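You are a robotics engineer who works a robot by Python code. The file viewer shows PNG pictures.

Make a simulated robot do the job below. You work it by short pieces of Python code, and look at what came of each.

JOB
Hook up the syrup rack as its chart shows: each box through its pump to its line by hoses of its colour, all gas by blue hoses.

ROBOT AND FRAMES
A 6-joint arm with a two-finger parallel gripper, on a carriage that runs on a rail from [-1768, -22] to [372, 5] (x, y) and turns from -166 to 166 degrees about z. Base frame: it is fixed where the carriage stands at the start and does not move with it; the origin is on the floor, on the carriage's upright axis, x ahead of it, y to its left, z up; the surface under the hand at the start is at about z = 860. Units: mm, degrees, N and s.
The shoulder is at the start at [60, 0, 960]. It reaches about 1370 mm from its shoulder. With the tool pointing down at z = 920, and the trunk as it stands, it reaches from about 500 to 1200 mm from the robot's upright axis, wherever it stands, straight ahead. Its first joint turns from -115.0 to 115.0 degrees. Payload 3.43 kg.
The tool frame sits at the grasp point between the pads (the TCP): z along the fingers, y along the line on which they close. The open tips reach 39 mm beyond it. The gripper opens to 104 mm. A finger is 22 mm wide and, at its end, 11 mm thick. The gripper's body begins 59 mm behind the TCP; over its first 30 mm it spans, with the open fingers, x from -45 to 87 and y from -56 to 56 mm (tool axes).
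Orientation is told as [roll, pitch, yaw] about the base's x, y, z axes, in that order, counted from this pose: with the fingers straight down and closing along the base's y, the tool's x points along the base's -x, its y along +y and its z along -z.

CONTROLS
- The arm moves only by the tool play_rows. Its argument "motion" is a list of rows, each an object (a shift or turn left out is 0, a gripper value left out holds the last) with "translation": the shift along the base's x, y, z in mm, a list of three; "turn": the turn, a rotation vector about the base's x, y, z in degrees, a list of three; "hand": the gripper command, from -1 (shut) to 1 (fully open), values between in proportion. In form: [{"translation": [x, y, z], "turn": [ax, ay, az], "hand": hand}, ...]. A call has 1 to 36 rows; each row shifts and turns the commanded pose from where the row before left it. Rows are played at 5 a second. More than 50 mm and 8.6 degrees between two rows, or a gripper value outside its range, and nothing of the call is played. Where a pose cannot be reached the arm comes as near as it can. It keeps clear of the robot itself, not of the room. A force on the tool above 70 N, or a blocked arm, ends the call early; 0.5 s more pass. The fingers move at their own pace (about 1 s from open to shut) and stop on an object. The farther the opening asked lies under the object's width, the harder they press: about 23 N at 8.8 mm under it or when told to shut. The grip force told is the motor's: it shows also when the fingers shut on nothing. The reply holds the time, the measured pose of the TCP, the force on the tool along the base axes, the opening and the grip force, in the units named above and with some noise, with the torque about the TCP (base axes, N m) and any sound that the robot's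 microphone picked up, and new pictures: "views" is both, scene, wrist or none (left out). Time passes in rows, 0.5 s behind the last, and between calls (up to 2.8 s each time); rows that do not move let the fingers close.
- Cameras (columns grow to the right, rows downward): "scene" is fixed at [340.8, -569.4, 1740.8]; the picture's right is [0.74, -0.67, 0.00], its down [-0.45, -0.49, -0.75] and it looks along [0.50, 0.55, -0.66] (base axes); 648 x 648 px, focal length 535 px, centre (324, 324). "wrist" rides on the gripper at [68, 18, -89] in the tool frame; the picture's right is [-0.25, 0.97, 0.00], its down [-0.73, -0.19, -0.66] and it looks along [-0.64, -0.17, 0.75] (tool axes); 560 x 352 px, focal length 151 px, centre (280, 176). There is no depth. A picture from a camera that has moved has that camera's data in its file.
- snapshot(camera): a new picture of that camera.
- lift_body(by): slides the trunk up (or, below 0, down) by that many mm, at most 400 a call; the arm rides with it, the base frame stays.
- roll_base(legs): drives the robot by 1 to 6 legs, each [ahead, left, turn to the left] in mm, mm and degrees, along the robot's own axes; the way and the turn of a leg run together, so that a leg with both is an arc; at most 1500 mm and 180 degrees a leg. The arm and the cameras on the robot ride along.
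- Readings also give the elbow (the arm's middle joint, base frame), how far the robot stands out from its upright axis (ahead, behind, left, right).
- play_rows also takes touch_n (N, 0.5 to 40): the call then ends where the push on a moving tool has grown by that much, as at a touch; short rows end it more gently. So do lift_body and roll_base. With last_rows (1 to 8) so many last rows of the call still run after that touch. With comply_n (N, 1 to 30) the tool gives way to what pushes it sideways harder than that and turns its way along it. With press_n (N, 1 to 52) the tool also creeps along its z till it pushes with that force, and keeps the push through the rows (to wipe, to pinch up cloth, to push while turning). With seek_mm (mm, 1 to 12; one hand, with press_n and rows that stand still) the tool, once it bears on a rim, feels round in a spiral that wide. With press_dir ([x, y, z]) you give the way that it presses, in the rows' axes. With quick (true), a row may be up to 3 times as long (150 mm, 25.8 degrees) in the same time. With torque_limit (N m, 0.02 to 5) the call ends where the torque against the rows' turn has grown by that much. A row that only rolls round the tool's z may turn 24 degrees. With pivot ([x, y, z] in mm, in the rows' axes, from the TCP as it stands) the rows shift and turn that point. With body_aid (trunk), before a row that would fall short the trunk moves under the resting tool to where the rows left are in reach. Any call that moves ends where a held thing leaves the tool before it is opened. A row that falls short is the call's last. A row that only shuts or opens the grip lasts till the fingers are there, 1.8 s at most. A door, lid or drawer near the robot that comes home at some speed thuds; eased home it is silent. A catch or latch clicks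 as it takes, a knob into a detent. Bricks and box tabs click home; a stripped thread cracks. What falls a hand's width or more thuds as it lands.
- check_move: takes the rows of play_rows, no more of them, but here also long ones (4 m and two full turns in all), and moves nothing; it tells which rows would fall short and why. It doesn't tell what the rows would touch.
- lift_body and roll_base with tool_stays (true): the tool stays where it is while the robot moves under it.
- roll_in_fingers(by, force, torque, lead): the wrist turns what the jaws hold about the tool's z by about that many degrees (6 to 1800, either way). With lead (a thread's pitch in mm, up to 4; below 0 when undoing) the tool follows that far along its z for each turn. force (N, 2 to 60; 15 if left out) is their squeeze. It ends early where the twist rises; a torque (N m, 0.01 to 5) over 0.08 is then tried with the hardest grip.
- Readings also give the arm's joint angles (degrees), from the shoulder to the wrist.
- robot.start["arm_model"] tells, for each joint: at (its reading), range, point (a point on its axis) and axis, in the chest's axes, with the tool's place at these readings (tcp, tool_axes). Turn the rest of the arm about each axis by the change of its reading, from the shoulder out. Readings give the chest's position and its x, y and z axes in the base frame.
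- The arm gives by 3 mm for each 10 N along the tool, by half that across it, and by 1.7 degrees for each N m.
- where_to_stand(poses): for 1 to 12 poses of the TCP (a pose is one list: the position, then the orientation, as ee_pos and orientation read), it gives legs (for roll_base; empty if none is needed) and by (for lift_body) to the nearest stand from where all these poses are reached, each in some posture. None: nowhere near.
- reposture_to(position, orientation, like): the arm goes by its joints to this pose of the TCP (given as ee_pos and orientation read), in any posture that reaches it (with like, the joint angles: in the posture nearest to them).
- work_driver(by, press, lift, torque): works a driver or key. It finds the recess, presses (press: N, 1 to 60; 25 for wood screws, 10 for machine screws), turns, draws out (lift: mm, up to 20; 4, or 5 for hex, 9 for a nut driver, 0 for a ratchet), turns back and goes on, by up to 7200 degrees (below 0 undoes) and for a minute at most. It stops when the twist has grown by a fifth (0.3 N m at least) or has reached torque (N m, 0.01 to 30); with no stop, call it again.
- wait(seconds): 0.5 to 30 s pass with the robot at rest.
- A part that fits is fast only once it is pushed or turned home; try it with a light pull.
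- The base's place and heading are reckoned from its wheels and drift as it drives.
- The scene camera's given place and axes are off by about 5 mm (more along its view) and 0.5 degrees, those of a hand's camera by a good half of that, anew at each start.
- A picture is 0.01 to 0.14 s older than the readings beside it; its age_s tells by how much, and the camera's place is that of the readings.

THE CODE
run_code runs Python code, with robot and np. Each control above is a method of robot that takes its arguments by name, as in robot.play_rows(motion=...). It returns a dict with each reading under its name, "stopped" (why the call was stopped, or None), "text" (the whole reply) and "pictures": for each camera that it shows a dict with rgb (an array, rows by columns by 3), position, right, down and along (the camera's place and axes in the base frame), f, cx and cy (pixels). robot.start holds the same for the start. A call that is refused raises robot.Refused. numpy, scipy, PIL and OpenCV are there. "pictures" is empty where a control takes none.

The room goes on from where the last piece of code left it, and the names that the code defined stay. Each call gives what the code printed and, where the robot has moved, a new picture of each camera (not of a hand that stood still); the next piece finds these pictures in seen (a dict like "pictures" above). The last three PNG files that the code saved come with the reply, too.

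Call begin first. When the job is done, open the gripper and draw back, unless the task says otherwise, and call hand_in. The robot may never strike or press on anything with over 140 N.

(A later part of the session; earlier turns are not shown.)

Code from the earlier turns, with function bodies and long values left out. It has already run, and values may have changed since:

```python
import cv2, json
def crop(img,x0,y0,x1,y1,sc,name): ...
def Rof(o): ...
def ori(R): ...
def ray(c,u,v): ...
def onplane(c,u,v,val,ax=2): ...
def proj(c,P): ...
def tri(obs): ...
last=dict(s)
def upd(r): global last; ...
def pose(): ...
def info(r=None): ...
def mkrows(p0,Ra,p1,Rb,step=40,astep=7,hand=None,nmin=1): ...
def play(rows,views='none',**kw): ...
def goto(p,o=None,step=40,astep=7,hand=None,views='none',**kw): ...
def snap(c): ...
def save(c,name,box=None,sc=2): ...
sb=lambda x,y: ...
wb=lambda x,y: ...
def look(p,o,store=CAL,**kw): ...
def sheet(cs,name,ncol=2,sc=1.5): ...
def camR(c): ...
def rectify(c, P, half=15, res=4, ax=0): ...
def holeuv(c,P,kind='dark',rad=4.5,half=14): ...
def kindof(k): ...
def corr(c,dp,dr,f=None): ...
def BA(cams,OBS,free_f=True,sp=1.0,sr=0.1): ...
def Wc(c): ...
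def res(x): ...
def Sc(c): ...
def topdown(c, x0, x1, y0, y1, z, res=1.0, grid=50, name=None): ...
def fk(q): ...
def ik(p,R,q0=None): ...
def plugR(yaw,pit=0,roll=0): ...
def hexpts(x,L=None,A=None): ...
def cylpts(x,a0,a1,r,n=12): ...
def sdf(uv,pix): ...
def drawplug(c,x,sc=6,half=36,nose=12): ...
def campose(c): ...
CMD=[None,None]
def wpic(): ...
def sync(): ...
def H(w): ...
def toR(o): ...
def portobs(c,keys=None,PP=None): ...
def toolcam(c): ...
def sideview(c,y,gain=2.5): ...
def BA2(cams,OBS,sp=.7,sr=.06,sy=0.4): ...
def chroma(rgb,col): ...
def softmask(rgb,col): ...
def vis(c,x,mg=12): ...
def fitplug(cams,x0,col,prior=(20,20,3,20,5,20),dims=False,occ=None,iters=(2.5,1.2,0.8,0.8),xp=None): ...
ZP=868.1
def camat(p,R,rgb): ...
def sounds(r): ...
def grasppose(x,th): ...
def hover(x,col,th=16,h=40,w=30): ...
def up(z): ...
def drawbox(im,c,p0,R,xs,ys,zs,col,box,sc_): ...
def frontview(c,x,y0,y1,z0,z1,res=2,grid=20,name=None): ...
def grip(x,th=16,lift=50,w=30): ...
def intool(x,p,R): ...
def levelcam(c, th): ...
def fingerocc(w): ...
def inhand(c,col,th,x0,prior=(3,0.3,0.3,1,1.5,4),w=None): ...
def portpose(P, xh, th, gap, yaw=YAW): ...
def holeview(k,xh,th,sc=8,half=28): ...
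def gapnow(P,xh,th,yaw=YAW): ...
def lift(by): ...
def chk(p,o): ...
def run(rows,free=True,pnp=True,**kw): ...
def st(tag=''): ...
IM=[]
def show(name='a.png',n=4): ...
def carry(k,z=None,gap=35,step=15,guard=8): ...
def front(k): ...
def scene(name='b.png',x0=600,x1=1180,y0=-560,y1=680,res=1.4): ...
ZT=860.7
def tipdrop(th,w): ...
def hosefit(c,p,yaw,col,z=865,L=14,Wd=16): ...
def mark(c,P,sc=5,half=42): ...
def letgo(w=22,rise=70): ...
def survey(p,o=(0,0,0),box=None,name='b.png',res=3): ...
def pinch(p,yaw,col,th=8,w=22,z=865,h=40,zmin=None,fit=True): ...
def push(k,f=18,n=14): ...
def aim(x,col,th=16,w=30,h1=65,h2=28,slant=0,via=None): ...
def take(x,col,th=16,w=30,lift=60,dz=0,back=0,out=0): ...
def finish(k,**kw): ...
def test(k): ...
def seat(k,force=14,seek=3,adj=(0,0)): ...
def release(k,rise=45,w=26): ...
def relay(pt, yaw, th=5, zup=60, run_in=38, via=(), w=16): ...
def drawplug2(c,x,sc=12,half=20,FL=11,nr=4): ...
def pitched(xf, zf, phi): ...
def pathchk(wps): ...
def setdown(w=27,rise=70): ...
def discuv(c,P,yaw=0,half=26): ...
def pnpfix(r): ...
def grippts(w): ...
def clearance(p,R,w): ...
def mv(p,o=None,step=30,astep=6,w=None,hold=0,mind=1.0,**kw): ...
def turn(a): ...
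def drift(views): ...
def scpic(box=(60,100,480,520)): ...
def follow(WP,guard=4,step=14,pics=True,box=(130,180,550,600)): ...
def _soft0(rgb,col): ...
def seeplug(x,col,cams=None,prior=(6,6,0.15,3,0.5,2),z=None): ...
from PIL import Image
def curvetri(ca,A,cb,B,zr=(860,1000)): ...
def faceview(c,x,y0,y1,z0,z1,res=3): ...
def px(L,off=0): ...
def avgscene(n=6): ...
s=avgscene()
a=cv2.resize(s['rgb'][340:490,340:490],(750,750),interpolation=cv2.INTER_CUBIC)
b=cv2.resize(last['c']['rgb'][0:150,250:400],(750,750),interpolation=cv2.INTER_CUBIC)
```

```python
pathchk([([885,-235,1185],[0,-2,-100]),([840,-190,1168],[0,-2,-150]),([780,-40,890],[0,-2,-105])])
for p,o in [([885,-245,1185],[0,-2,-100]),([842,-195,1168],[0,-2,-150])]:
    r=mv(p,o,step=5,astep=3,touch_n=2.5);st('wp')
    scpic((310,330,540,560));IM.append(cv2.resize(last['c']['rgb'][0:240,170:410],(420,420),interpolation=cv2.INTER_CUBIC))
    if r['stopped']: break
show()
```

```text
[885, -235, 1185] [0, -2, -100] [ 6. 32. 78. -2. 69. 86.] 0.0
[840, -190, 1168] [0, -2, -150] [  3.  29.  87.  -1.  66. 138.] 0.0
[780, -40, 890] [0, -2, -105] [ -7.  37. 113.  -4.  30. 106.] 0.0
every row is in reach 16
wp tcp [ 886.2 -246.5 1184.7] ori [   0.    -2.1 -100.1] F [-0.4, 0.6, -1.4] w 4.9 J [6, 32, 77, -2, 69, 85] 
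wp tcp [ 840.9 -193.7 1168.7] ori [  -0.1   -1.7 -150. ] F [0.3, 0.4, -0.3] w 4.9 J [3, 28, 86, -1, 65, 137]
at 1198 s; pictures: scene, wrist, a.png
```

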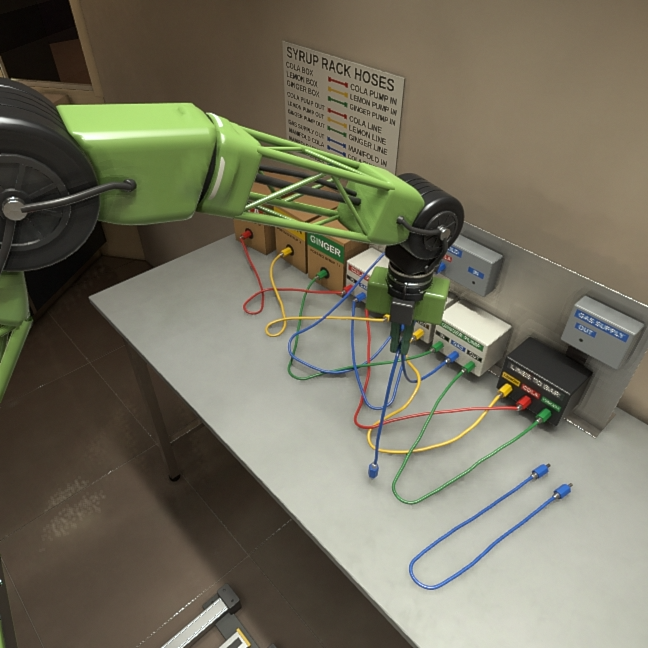

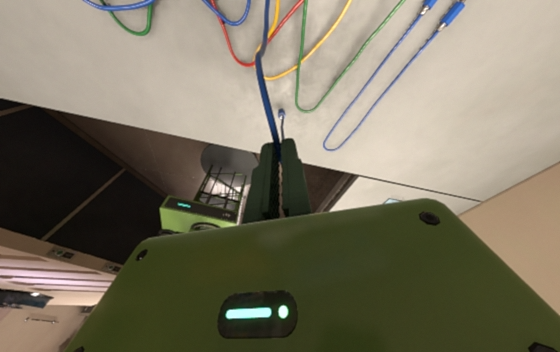

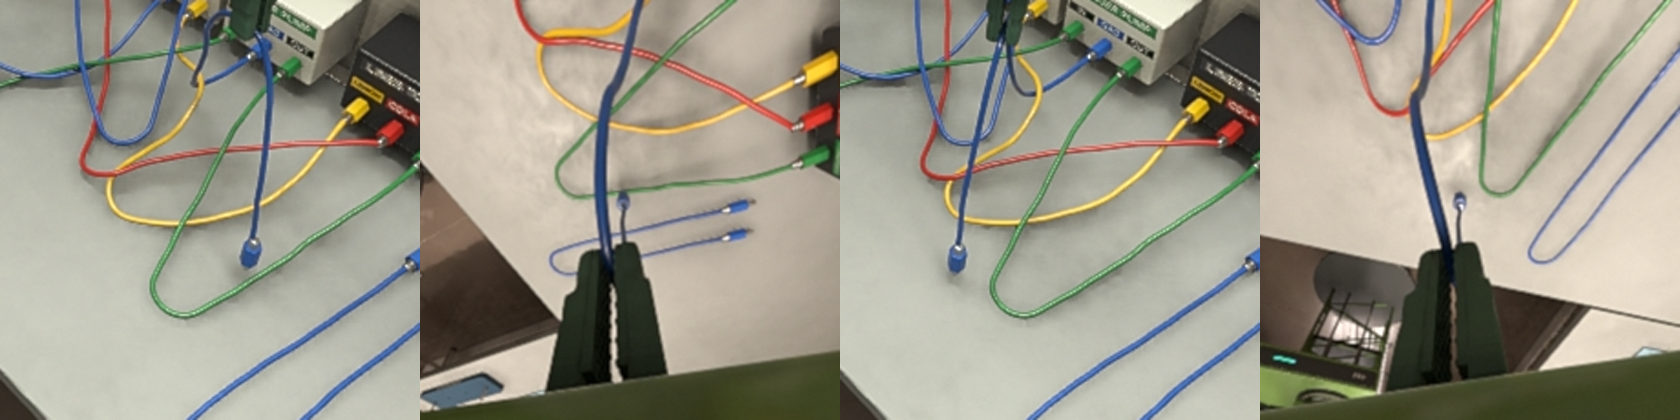

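```python
print(tri([(Sc(snap('scene')),373.5,470.5),(last['c'],282,114)]))
for p,o in [([815,-175,1135],[0,-2,-150]),([812,-125,1075],[0,-2,-128])]:
    r=mv(p,o,step=5,astep=3,touch_n=2.5);st('wp')
    scpic((290,330,530,570));IM.append(cv2.resize(last['c']['rgb'][0:240,170:410],(420,420),interpolation=cv2.INTER_CUBIC))
    if r['stopped']: break
show()
```

```text
(array([ 782.59, -216.59,  895.44]), [array([0.3, 0.1]), array([-0.3,  0.1])])
wp tcp [ 815.8 -174.6 1133.9] ori [  -0.1   -2.1 -150.4] F [-1.0, 0.8, -0.4] w 4.9 J [2, 27, 93, -1, 60, 139] 
wp tcp [ 813.  -124.5 1075. ] ori [   0.1   -2.1 -127.9] F [0.7, -0.5, -0.5] w 4.9 J [-1, 29, 99, -2, 52, 121]
at 1206 s; pictures: scene, wrist, a.png
```

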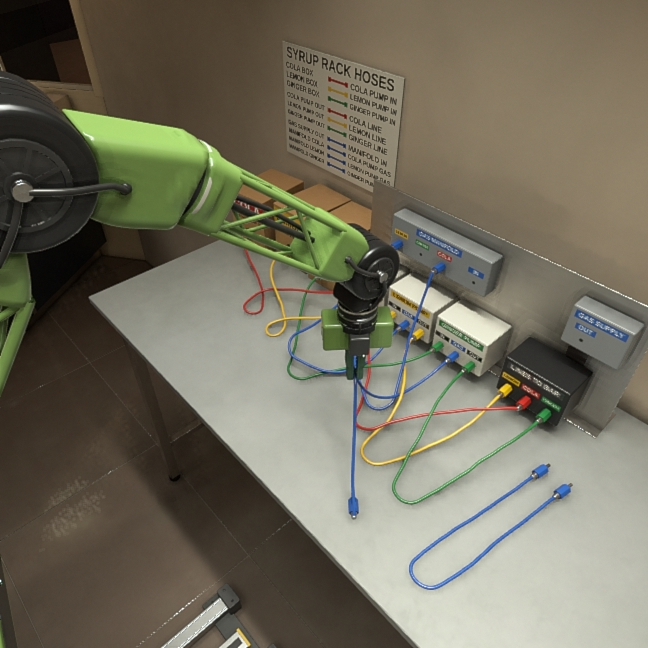

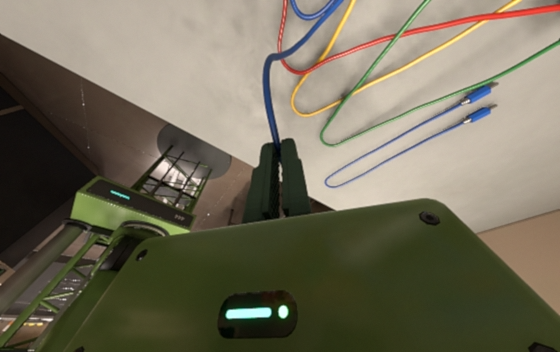

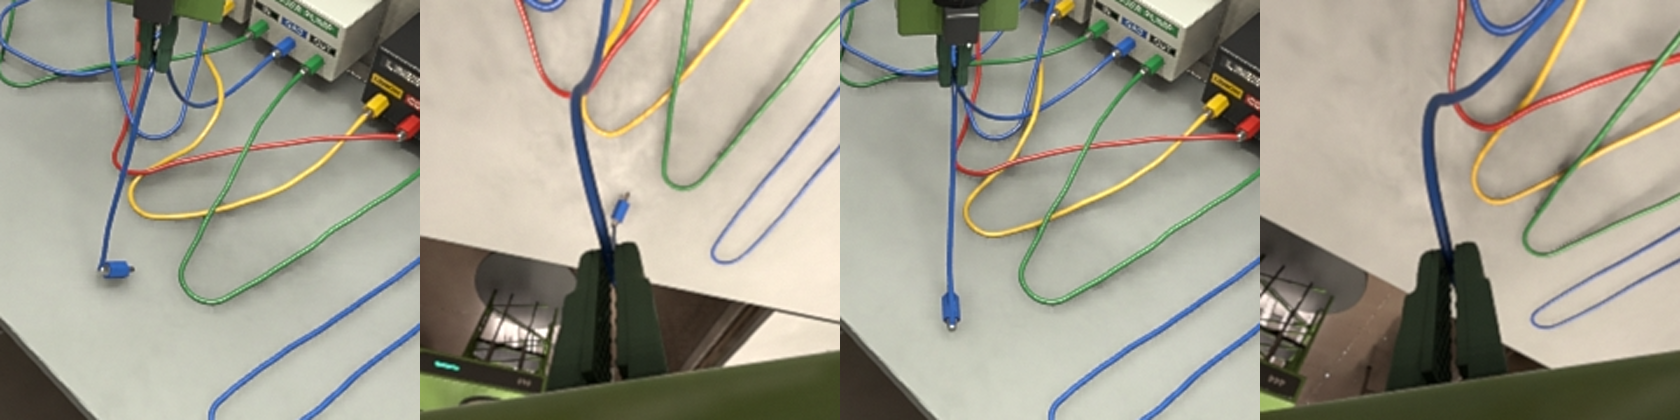

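```python
zl=ZT+tipdrop(2,5)+8
for p,o in [([808,-75,1025],[0,-2,-118]),([800,-35,955],[0,-2,-110]),([795,-15,zl],[0,-2,-106])]:
    r=mv(p,o,step=5,astep=3,touch_n=2.5);st('wp')
    scpic((270,330,510,570))
    if r['stopped']: break
show()
```

```text
wp tcp [ 808.3  -74.6 1025.3] ori [   0.2   -2.1 -118. ] F [-0.5, 0.1, 0.4] w 4.9 J [-4, 30, 103, -2, 46, 115] 
wp tcp [799.8 -37.1 955.3] ori [  -0.1   -1.9 -110.1] F [0.4, -0.3, 0.2] w 4.9 J [-7, 34, 108, -2, 38, 110] 
wp tcp [795.7 -15.4 892.1] ori [  -0.3   -2.  -105.9] F [-0.5, 0.5, -0.6] w 4.9 J [-9, 37, 110, -3, 32, 108]
at 1216 s; pictures: scene, wrist, a.png
```

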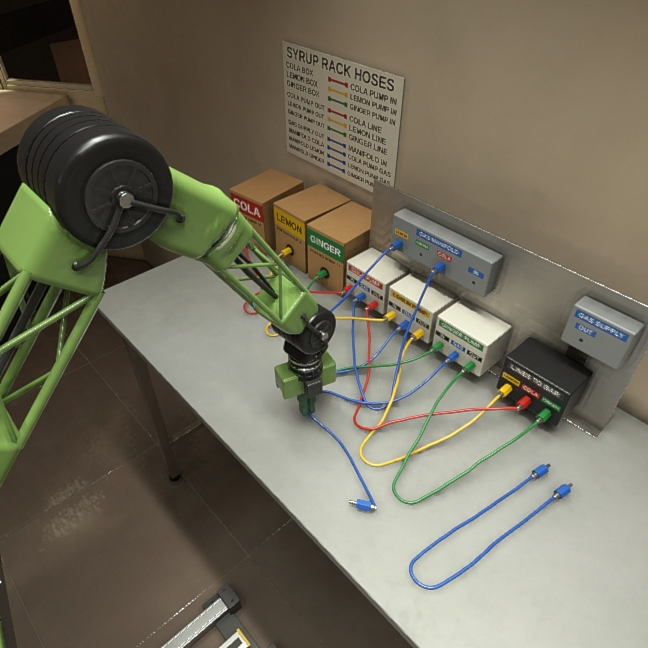

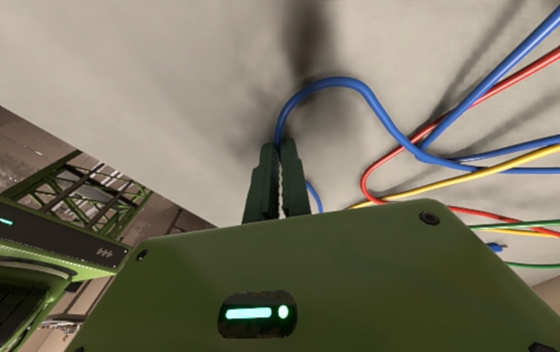

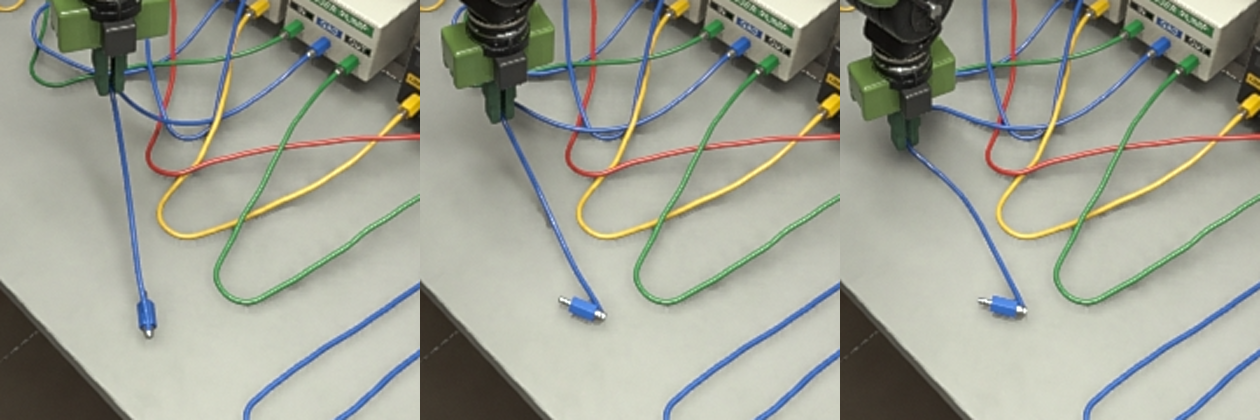

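```python
letgo(w=18,rise=110)
c=survey([760,-210,1050],(0,0,-60),box=(630,980,-440,60),res=2)
scpic((270,330,510,570));show()
```

```text
at 1222 s; pictures: scene, wrist, b.png, a.png
```

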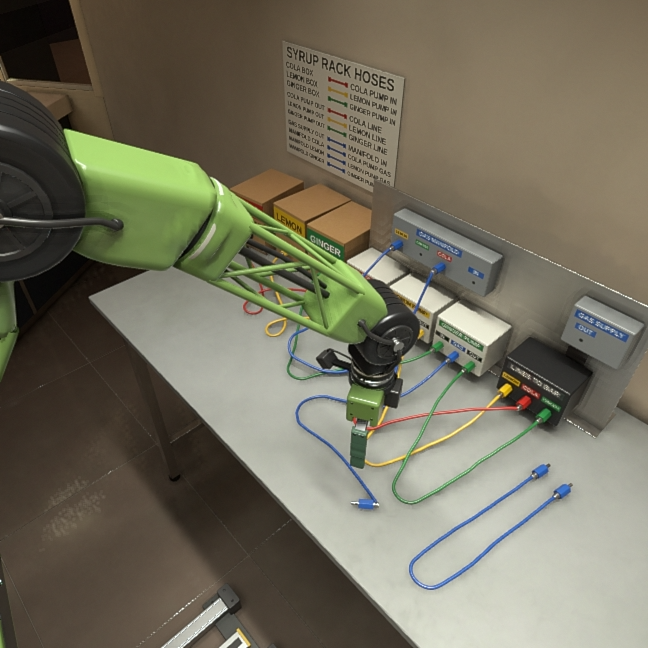

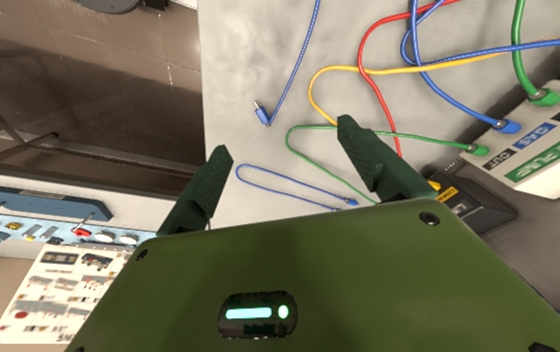

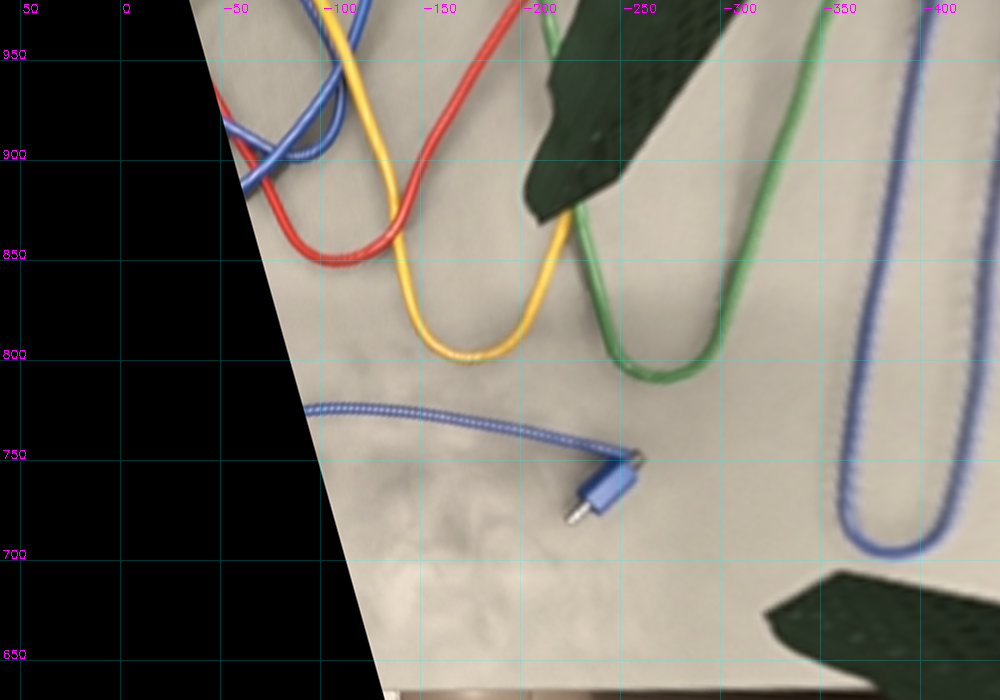

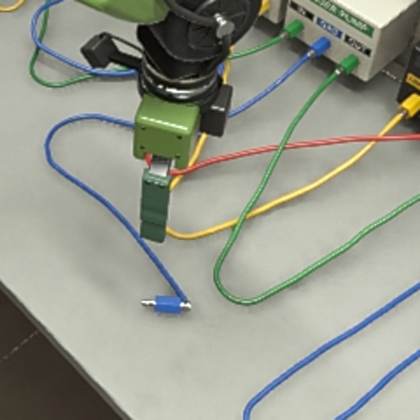

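```python
mv([763,-205,980],[0,-6,-102],w=18)
ok=pinch([763,-206],-102,'b',th=6,w=18);print(ok)
if ok:
    p0=CMD[0].copy();d=plugR(-88)[:,0]
    mv(p0+[0,0,68],step=8,hold=2)
    mv(p0+d*38+[0,0,68],step=6,hold=6);scpic((300,430,440,570))
    mv(p0+d*38+[0,0,47],step=5)
    mv(p0+d*10+[0,0,22],step=4)
    r=mv(p0-d*4+[0,0,3],step=4,touch_n=3);st('laid');scpic((300,430,440,570))
    letgo(w=16)
    c=survey([760,-240,1010],(0,0,-80),box=(630,880,-420,-100),res=3)
show()
```

```text
hose [ 765.66 -206.56] -103.6
down -0.5 tcp [ 765.3 -205.9  885.2] ori [   0.    -5.8 -103.6] F [0.0, 0.3, -0.4] w 18.4 J [4, 38, 111, -11, 30, 99] STOP
pinch tcp [ 764.6 -207.2  884.4] ori [  -0.    -5.8 -103.6] F [-0.3, 0.4, -0.4] w 5.1 J [4, 38, 112, -11, 30, 99] 
True
laid tcp [ 764.9 -202.1  886.9] ori [   0.2   -5.8 -103.6] F [-0.6, 0.0, 0.3] w 5.1 J [4, 37, 112, -11, 30, 99]
at 1245 s; pictures: scene, wrist, b.png, a.png
```

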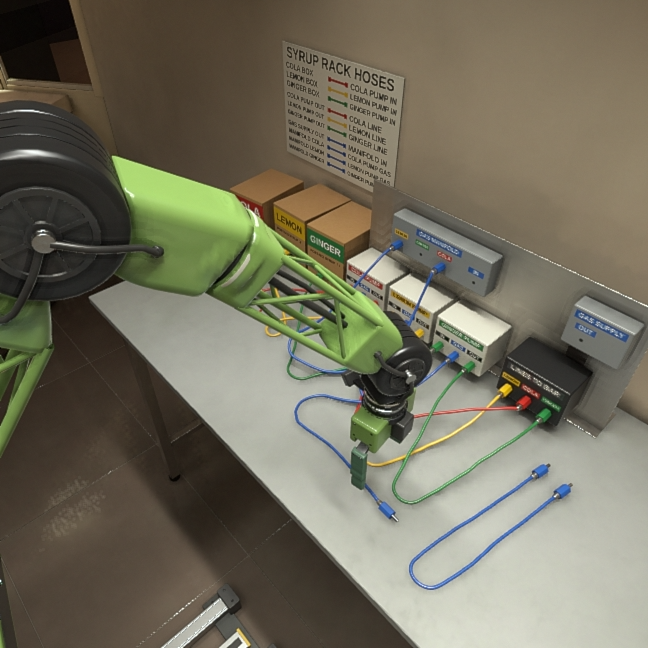

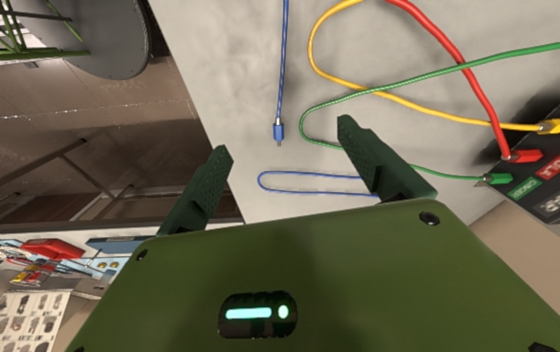

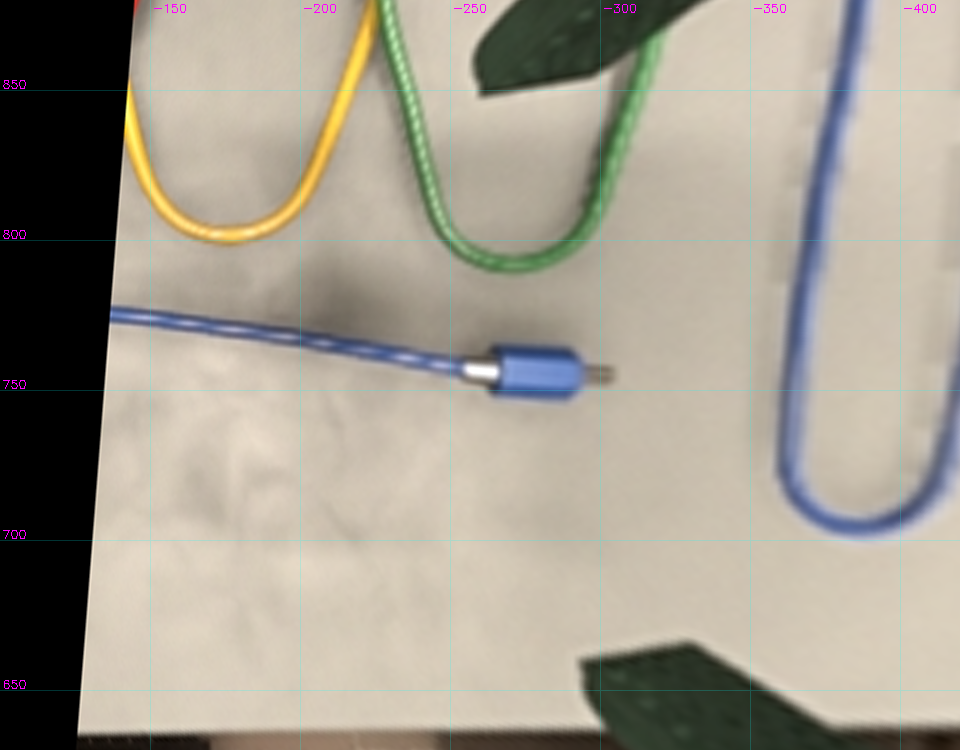

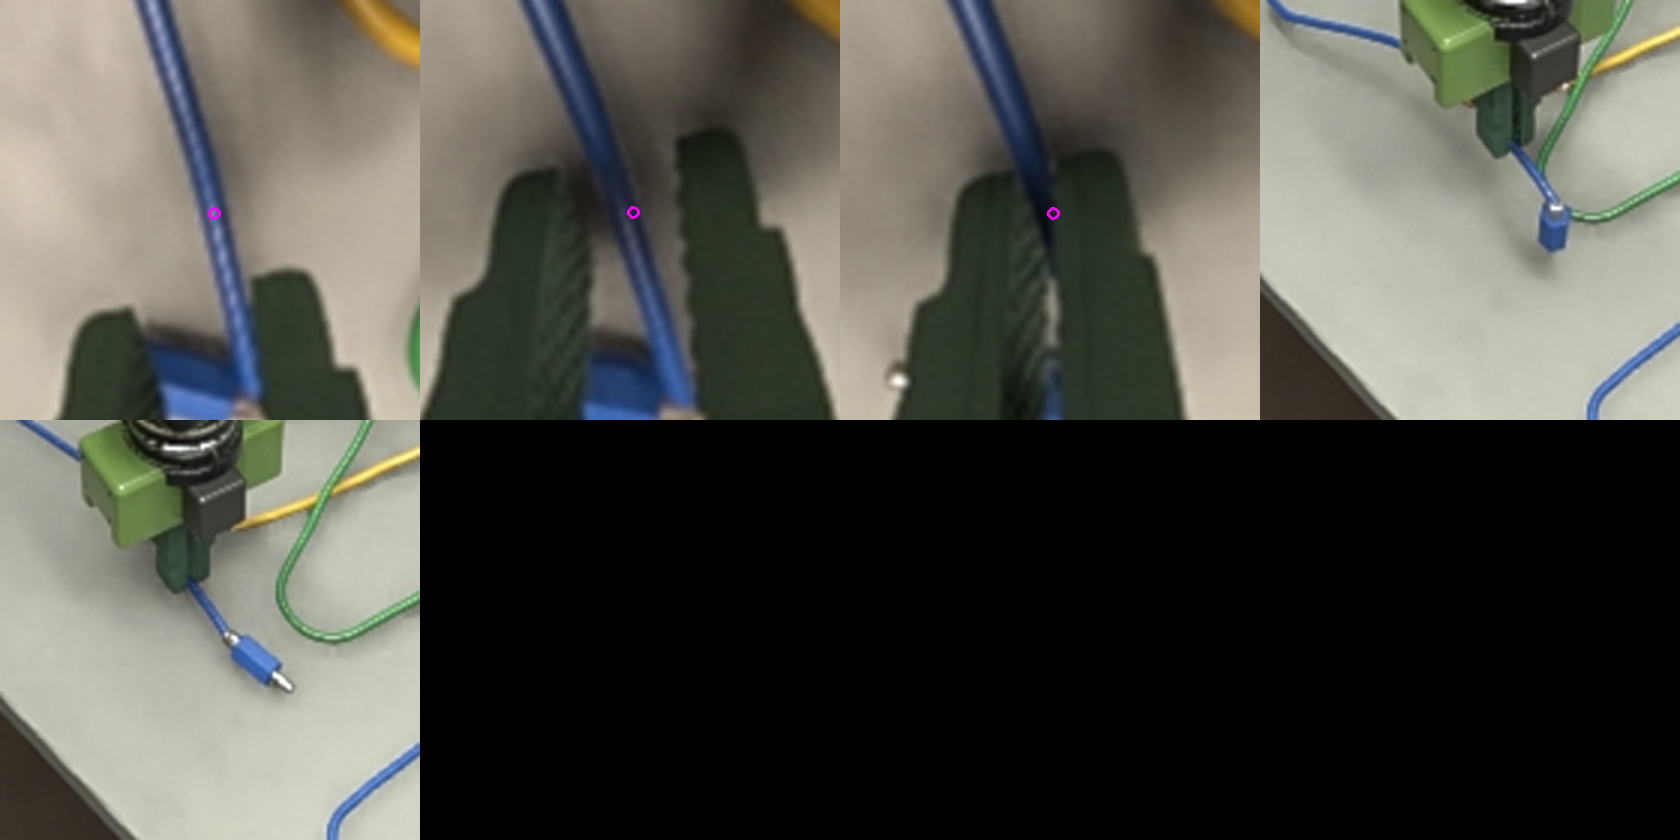

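```python
mv([756,-272,990],[0,-16,-92],w=28)
x=aim([756,-279,ZP,-92,0,0],'b',th=16,w=28)
show()
```

```text
fit [ 757.71 -274.37  868.08  -92.53   -0.06    0.6 ] 0.089
fit [ 756.23 -274.3   868.06  -92.57   -0.03    0.4 ] 0.116
aim tcp [ 758.7 -267.9  917.1] ori [  0.1 -16.  -92.4] F [-0.4, 0.0, 1.5] w 28.0 J [6, 36, 111, -30, 32, 102]
at 1250 s; pictures: scene, wrist, a.png
```

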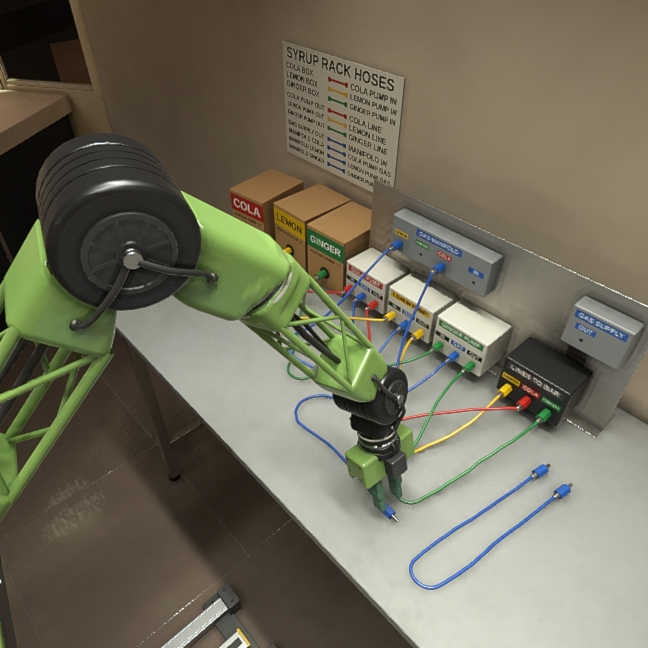

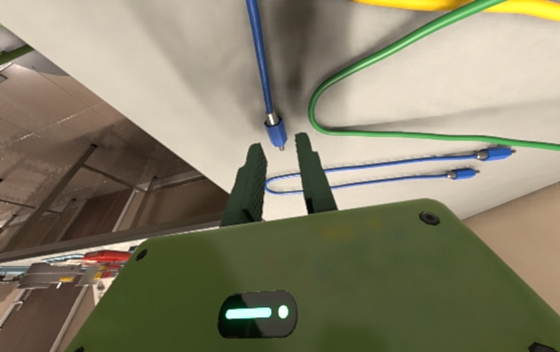

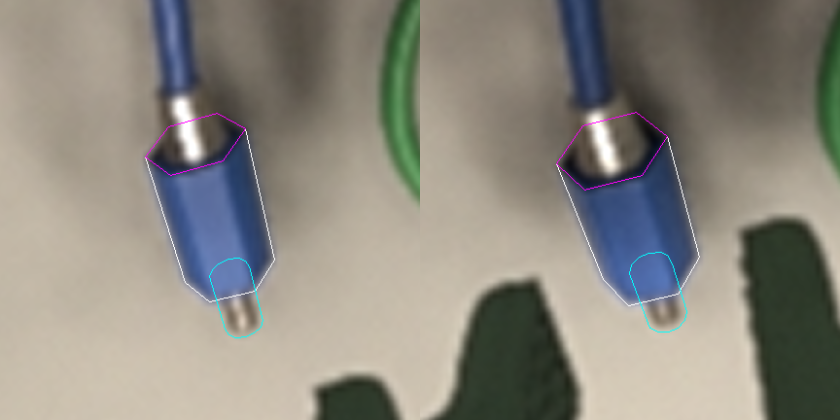

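```python
ok=take(x,'b',16,28,lift=70)
if ok:
    ok=follow([([810,-200,1070],[0,-16,-70]),([900,-80,1160],[0,-16,-35]),([1010,10,1140],[0,-16,-5])],guard=4,box=(260,240,520,500))
show()
```

```text
down tcp [ 756.1 -268.3  889.1] ori [ -0.  -15.9 -92.8] F [-0.9, 0.0, -0.7] w 28.0 J [6, 38, 112, -32, 29, 105] 
nominal 6.0 -19.9 in hand [  6.78   0.1  -19.96  -0.01  -0.01   1.08] 0.15 w 18.5
lift tcp [ 757.7 -269.1  957.9] ori [ -0.1 -16.  -92.7] F [0.4, 0.1, 0.7] w 18.5 J [6, 33, 110, -27, 35, 98] 
wp tcp [ 809.8 -200.8 1070.1] ori [  0.2 -15.7 -70.4] F [0.5, 0.4, -0.8] w 18.5 J [1, 28, 103, -20, 42, 73] 
wp tcp [ 900.8  -79.9 1159.3] ori [ -0.1 -15.9 -35.2] F [-0.2, 0.0, -0.2] w 18.5 J [-6, 28, 90, -11, 48, 38] 
wp tcp [1009.1   10.  1139.7] ori [  0.3 -16.2  -5.2] F [-0.7, -0.8, -0.2] w 18.5 J [-10, 36, 76, -2, 50, 7]
at 1266 s; pictures: scene, wrist, a.png
```

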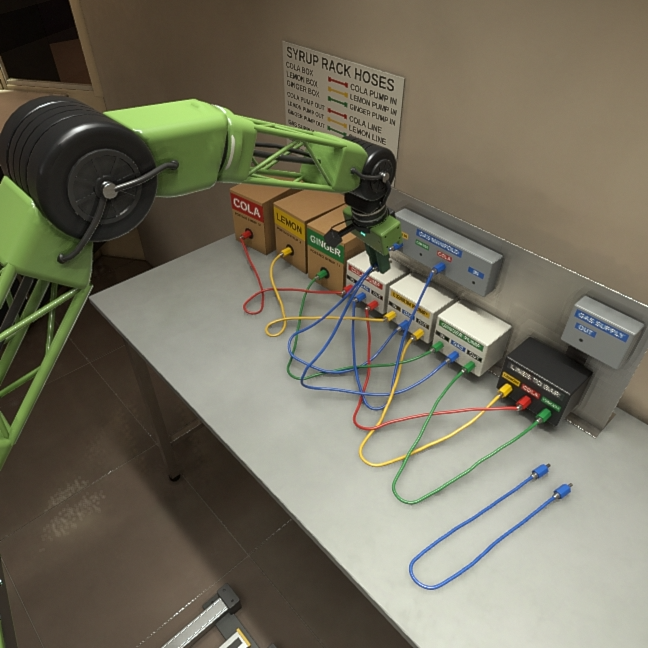

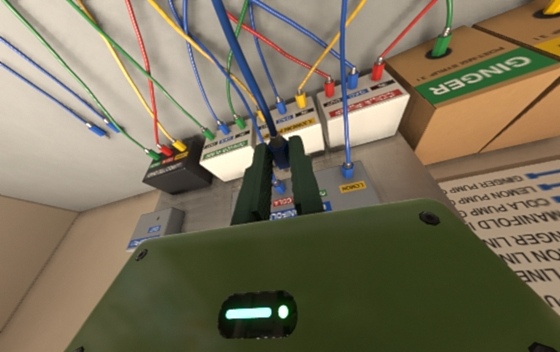

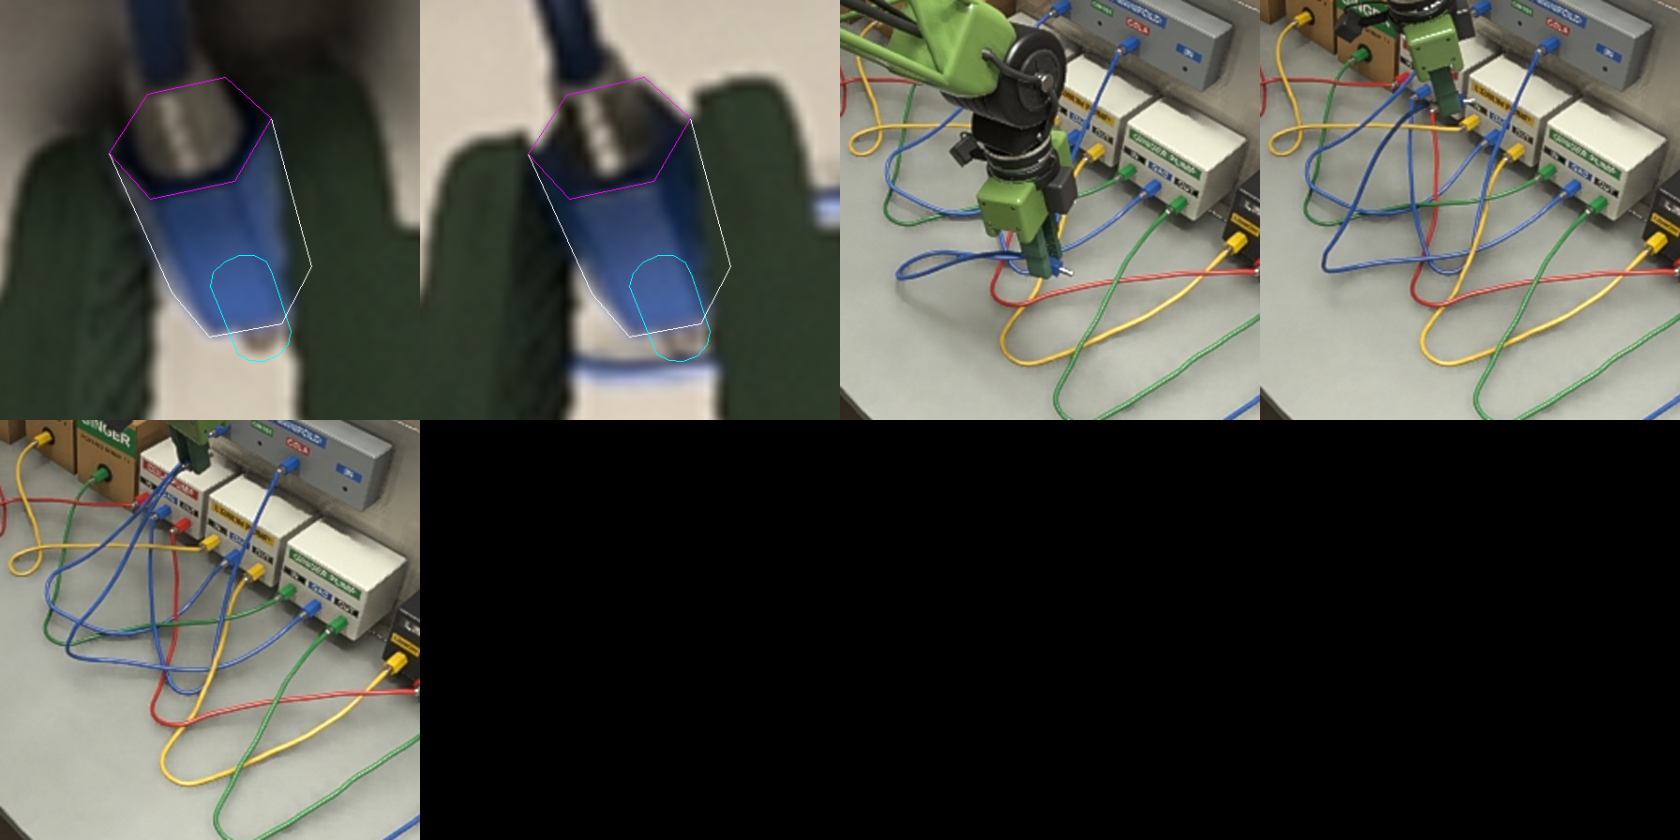

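```python
ok=carry('Mg',z=1110)
if ok: front('Mg')
scpic((260,200,520,460))
show()
```

```text
over tcp [1095.1   22.4 1109.5] ori [  0.  -16.3   0.8] F [-0.4, 0.6, -0.1] w 18.5 J [-11, 45, 62, 0, 56, 0] 
['Min'] [ 0.05  0.2  -0.27]
front tcp [1125.4   23.7 1093.2] ori [  0.1 -16.3   0.8] F [-0.1, -0.1, -0.7] w 18.5 J [-11, 48, 56, 0, 58, 1] 
[-4.51  0.53  0.05]
at 1272 s; pictures: scene, wrist, a.png
```

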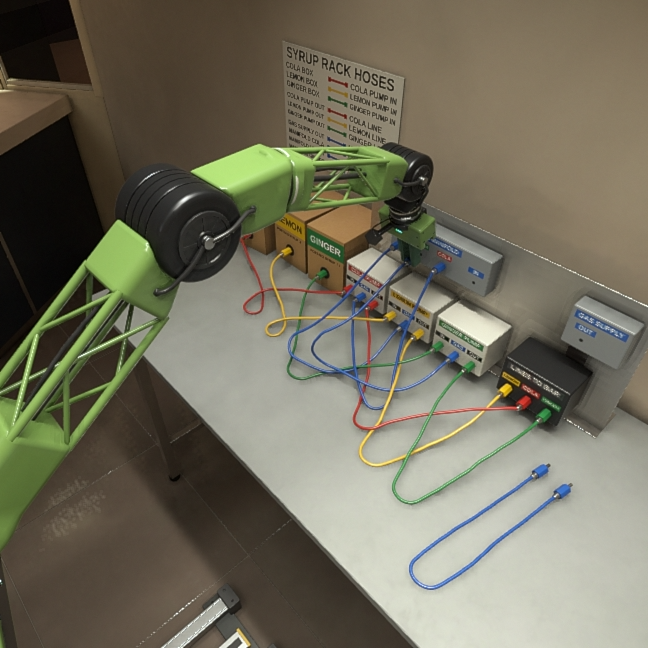

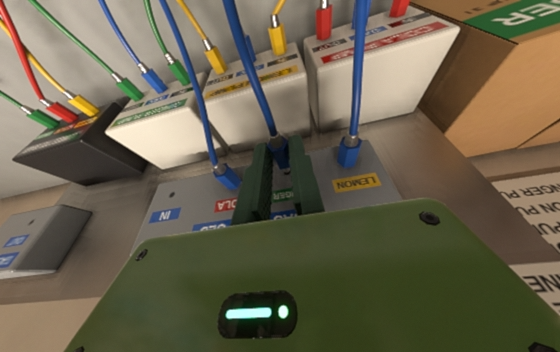

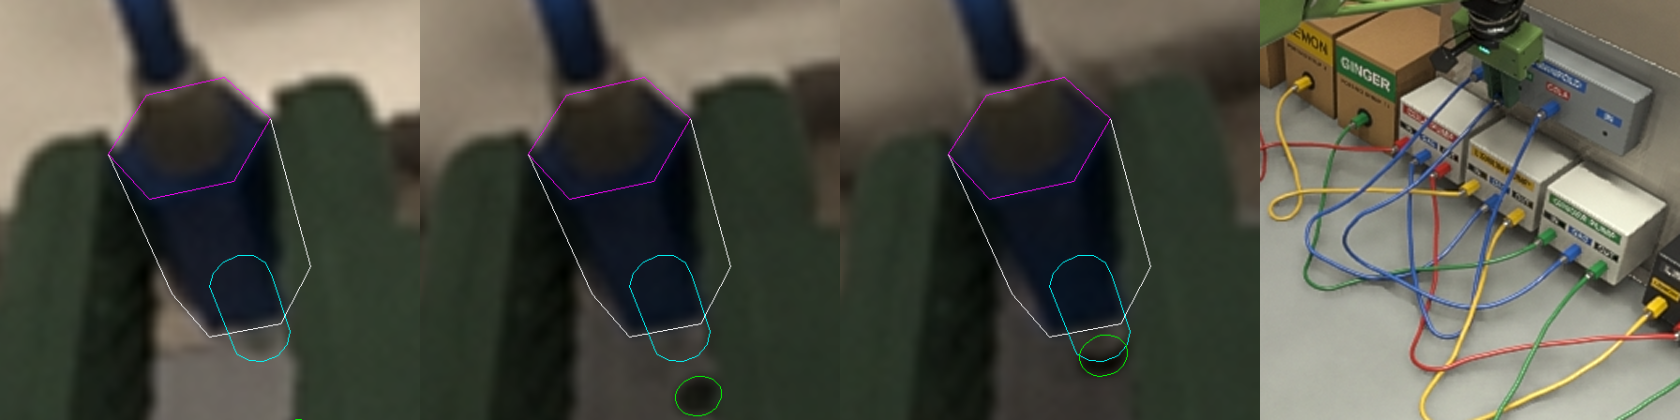

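```python
ok=finish('Mg',force=14);print(ok)
scpic((320,160,520,360))
show()
```

```text
['heard: snap']
STOPPED stopped in row 5: it sank and bears again, or is held from two sides; the commanded pose is now the measured one
seat Mg [13.06 -0.12  0.87] snap True ['mean force: [-5.24, -0.35, 0.29]', 'the tool went since the first touch: [9.9, 0.5, 1.3]']
 tcp [1144.    23.7 1095.6] ori [ -0.4 -13.6   0.5] F [-2.8, 0.1, 2.4] w 18.5 J [-11, 52, 48, 0, 65, 1] STOP
pull held True [13.08 -0.13  0.87] push True [13.12 -0.19  0.88]
clear tcp [1134.9   22.8 1138.8] ori [ -0.2 -15.6   0.6] F [0.3, -0.5, 0.7] w 25.9 J [-11, 49, 49, 0, 65, 1] 
True
at 1283 s; pictures: scene, wrist, a.png
```

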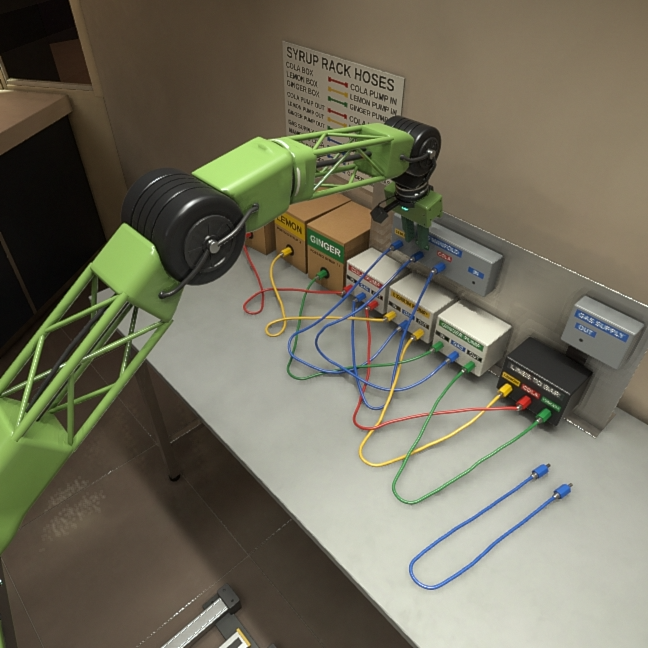

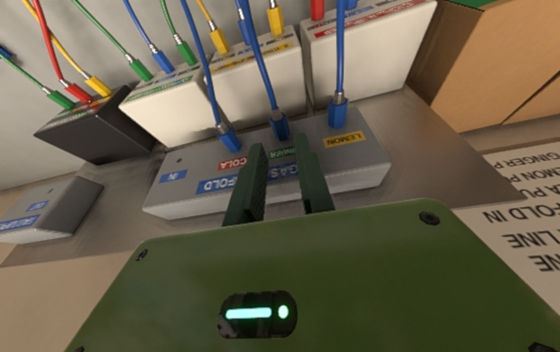

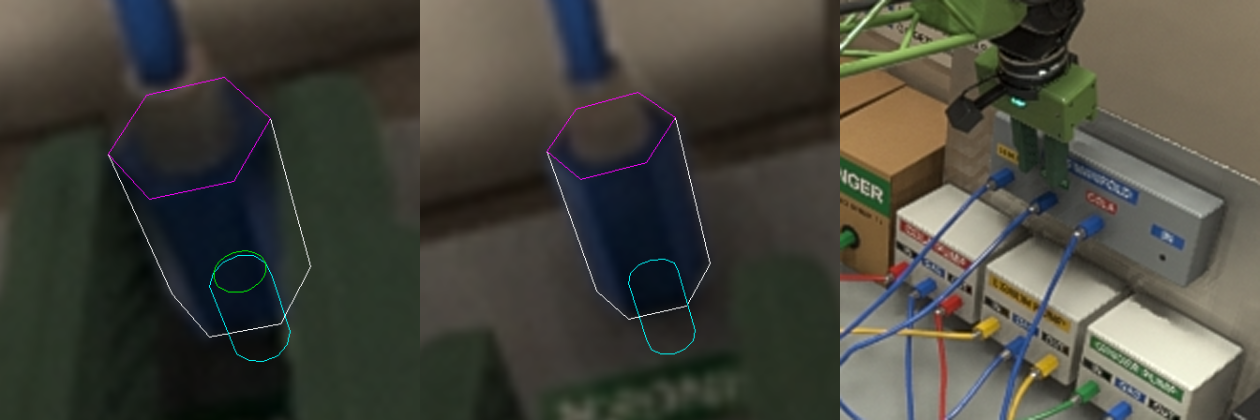

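```python
mv(CMD[0]+[-60,0,45],[0,-16,0],step=15)
mv([1010,-350,1150],[0,-8,-5])
c=survey([980,-440,1030],(0,4,-8),box=(850,1260,-640,-260),res=2.3)
```

```text
at 1290 s; pictures: scene, wrist, b.png
```

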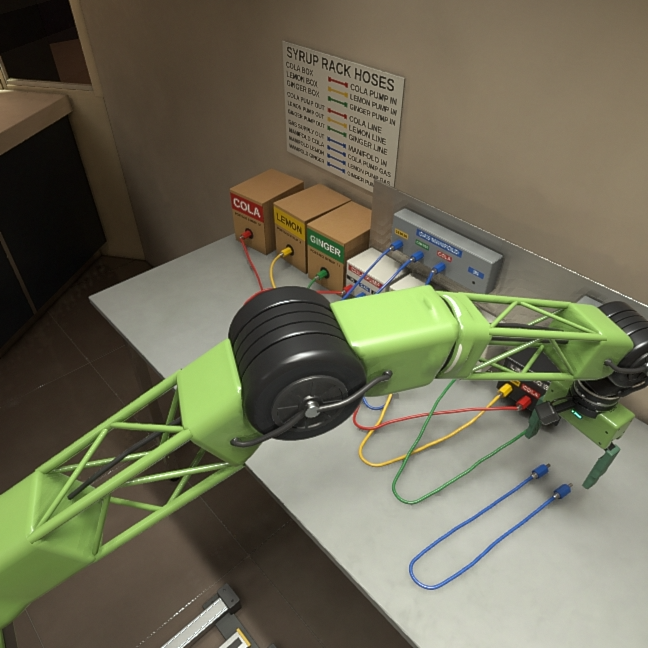

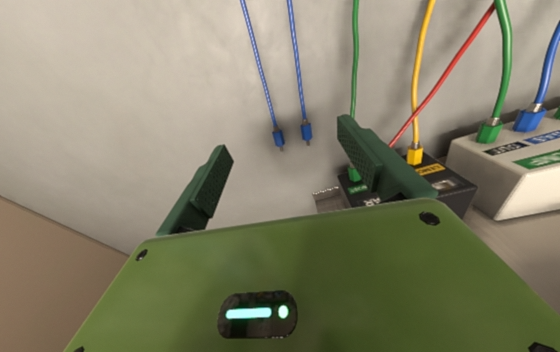

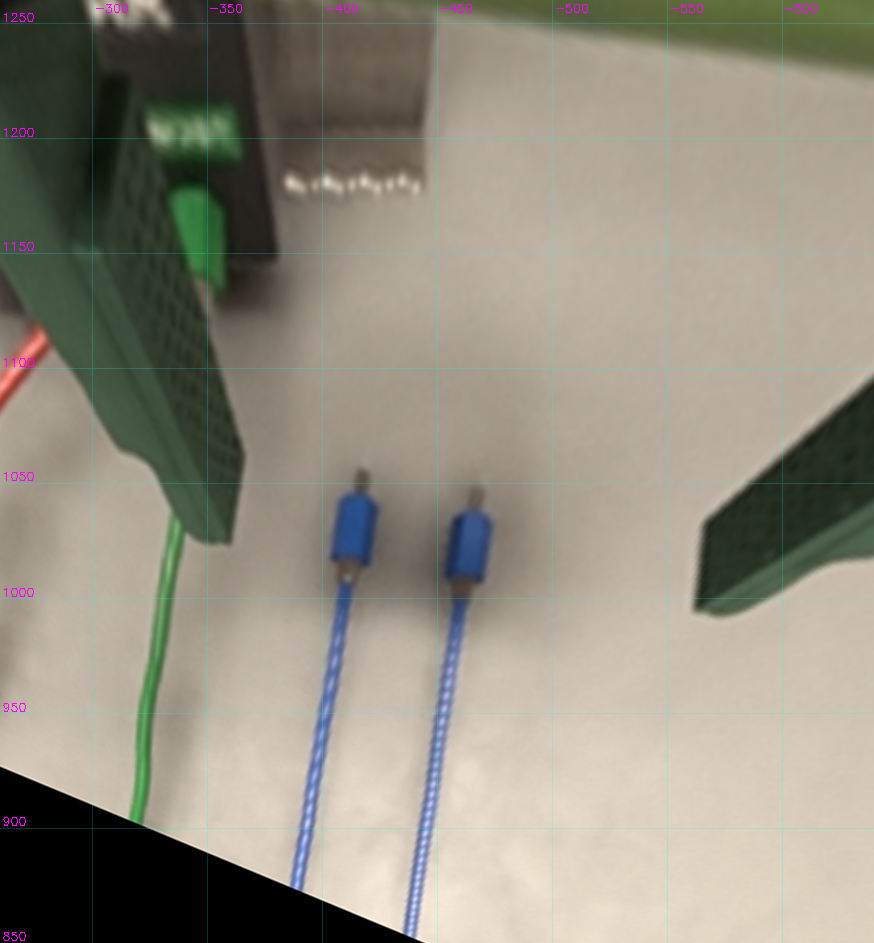

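```python
mv([1020,-412,1000],[0,-16,-8],w=30)
x=aim([1028,-413,ZP,-8,0,0],'b',th=16,w=30)
show()
```

```text
fit [1027.73 -414.68  868.09   -8.92   -0.04    0.49] 0.067
fit [1027.65 -413.94  868.09   -8.65   -0.05    0.01] 0.079
aim tcp [1021.8 -413.6  915.8] ori [  0.  -16.   -8.9] F [-0.4, 0.6, -0.8] w 30.5 J [14, 52, 70, 6, 41, -19]
at 1294 s; pictures: scene, wrist, a.png
```

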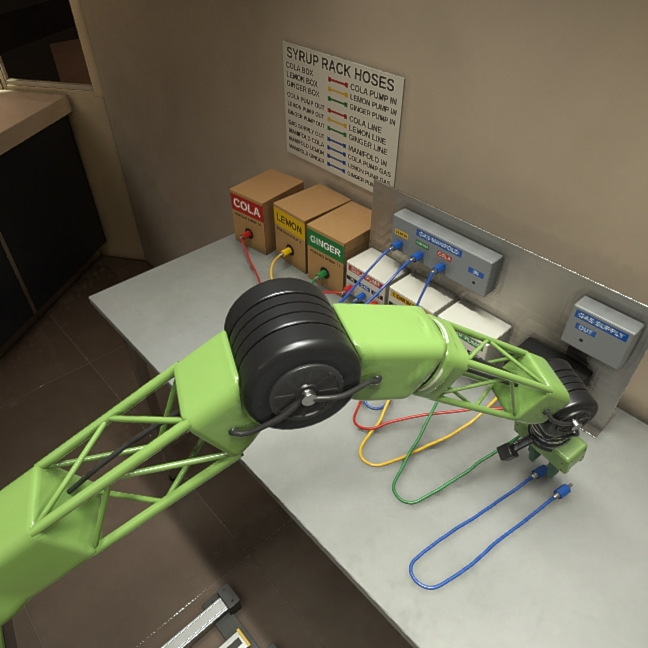

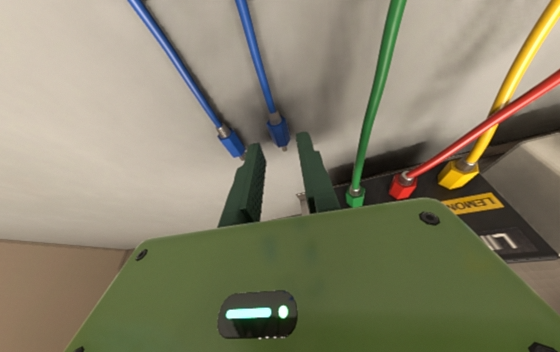

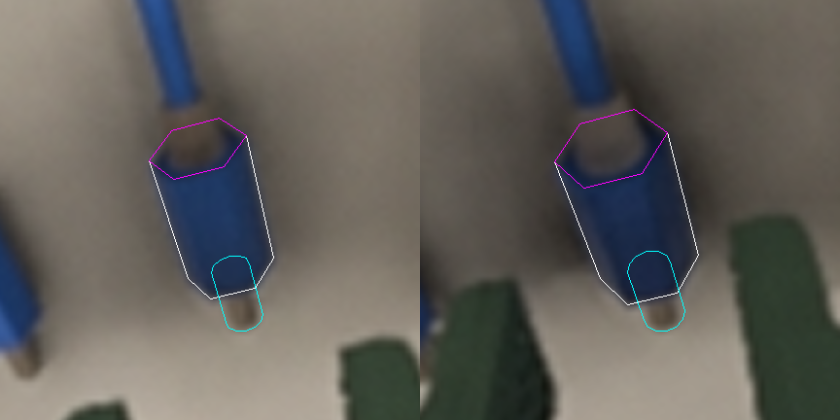

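```python
ok=take(x,'b',16,30,lift=70)
if ok:
    ok=follow([([985,-385,1110],[0,-16,-3]),([1050,-355,1120],[0,-16,0])],guard=4,box=(380,330,648,598))
show()
```

```text
down tcp [1020.7 -413.2  889.1] ori [  0.1 -15.9  -8.8] F [0.6, 0.5, -0.1] w 30.5 J [14, 53, 72, 6, 38, -19] 
nominal 7.0 -19.9 in hand [  8.4   -0.12 -19.89   0.     0.01  -0.97] 0.18 w 18.4
lift tcp [1020.4 -413.3  958.2] ori [  0.  -16.   -8.9] F [0.8, -0.4, -0.7] w 18.4 J [14, 50, 69, 5, 44, -18] 
wp tcp [ 985.8 -385.4 1111.1] ori [ -0.2 -16.2  -3.1] F [-0.7, 0.3, 0.2] w 18.4 J [14, 42, 68, 6, 53, -23] 
wp tcp [1049.4 -353.4 1120. ] ori [  0.  -16.2   0. ] F [-0.7, -0.2, -0.2] w 18.4 J [11, 46, 57, 6, 60, -22]
at 1306 s; pictures: scene, wrist, a.png
```

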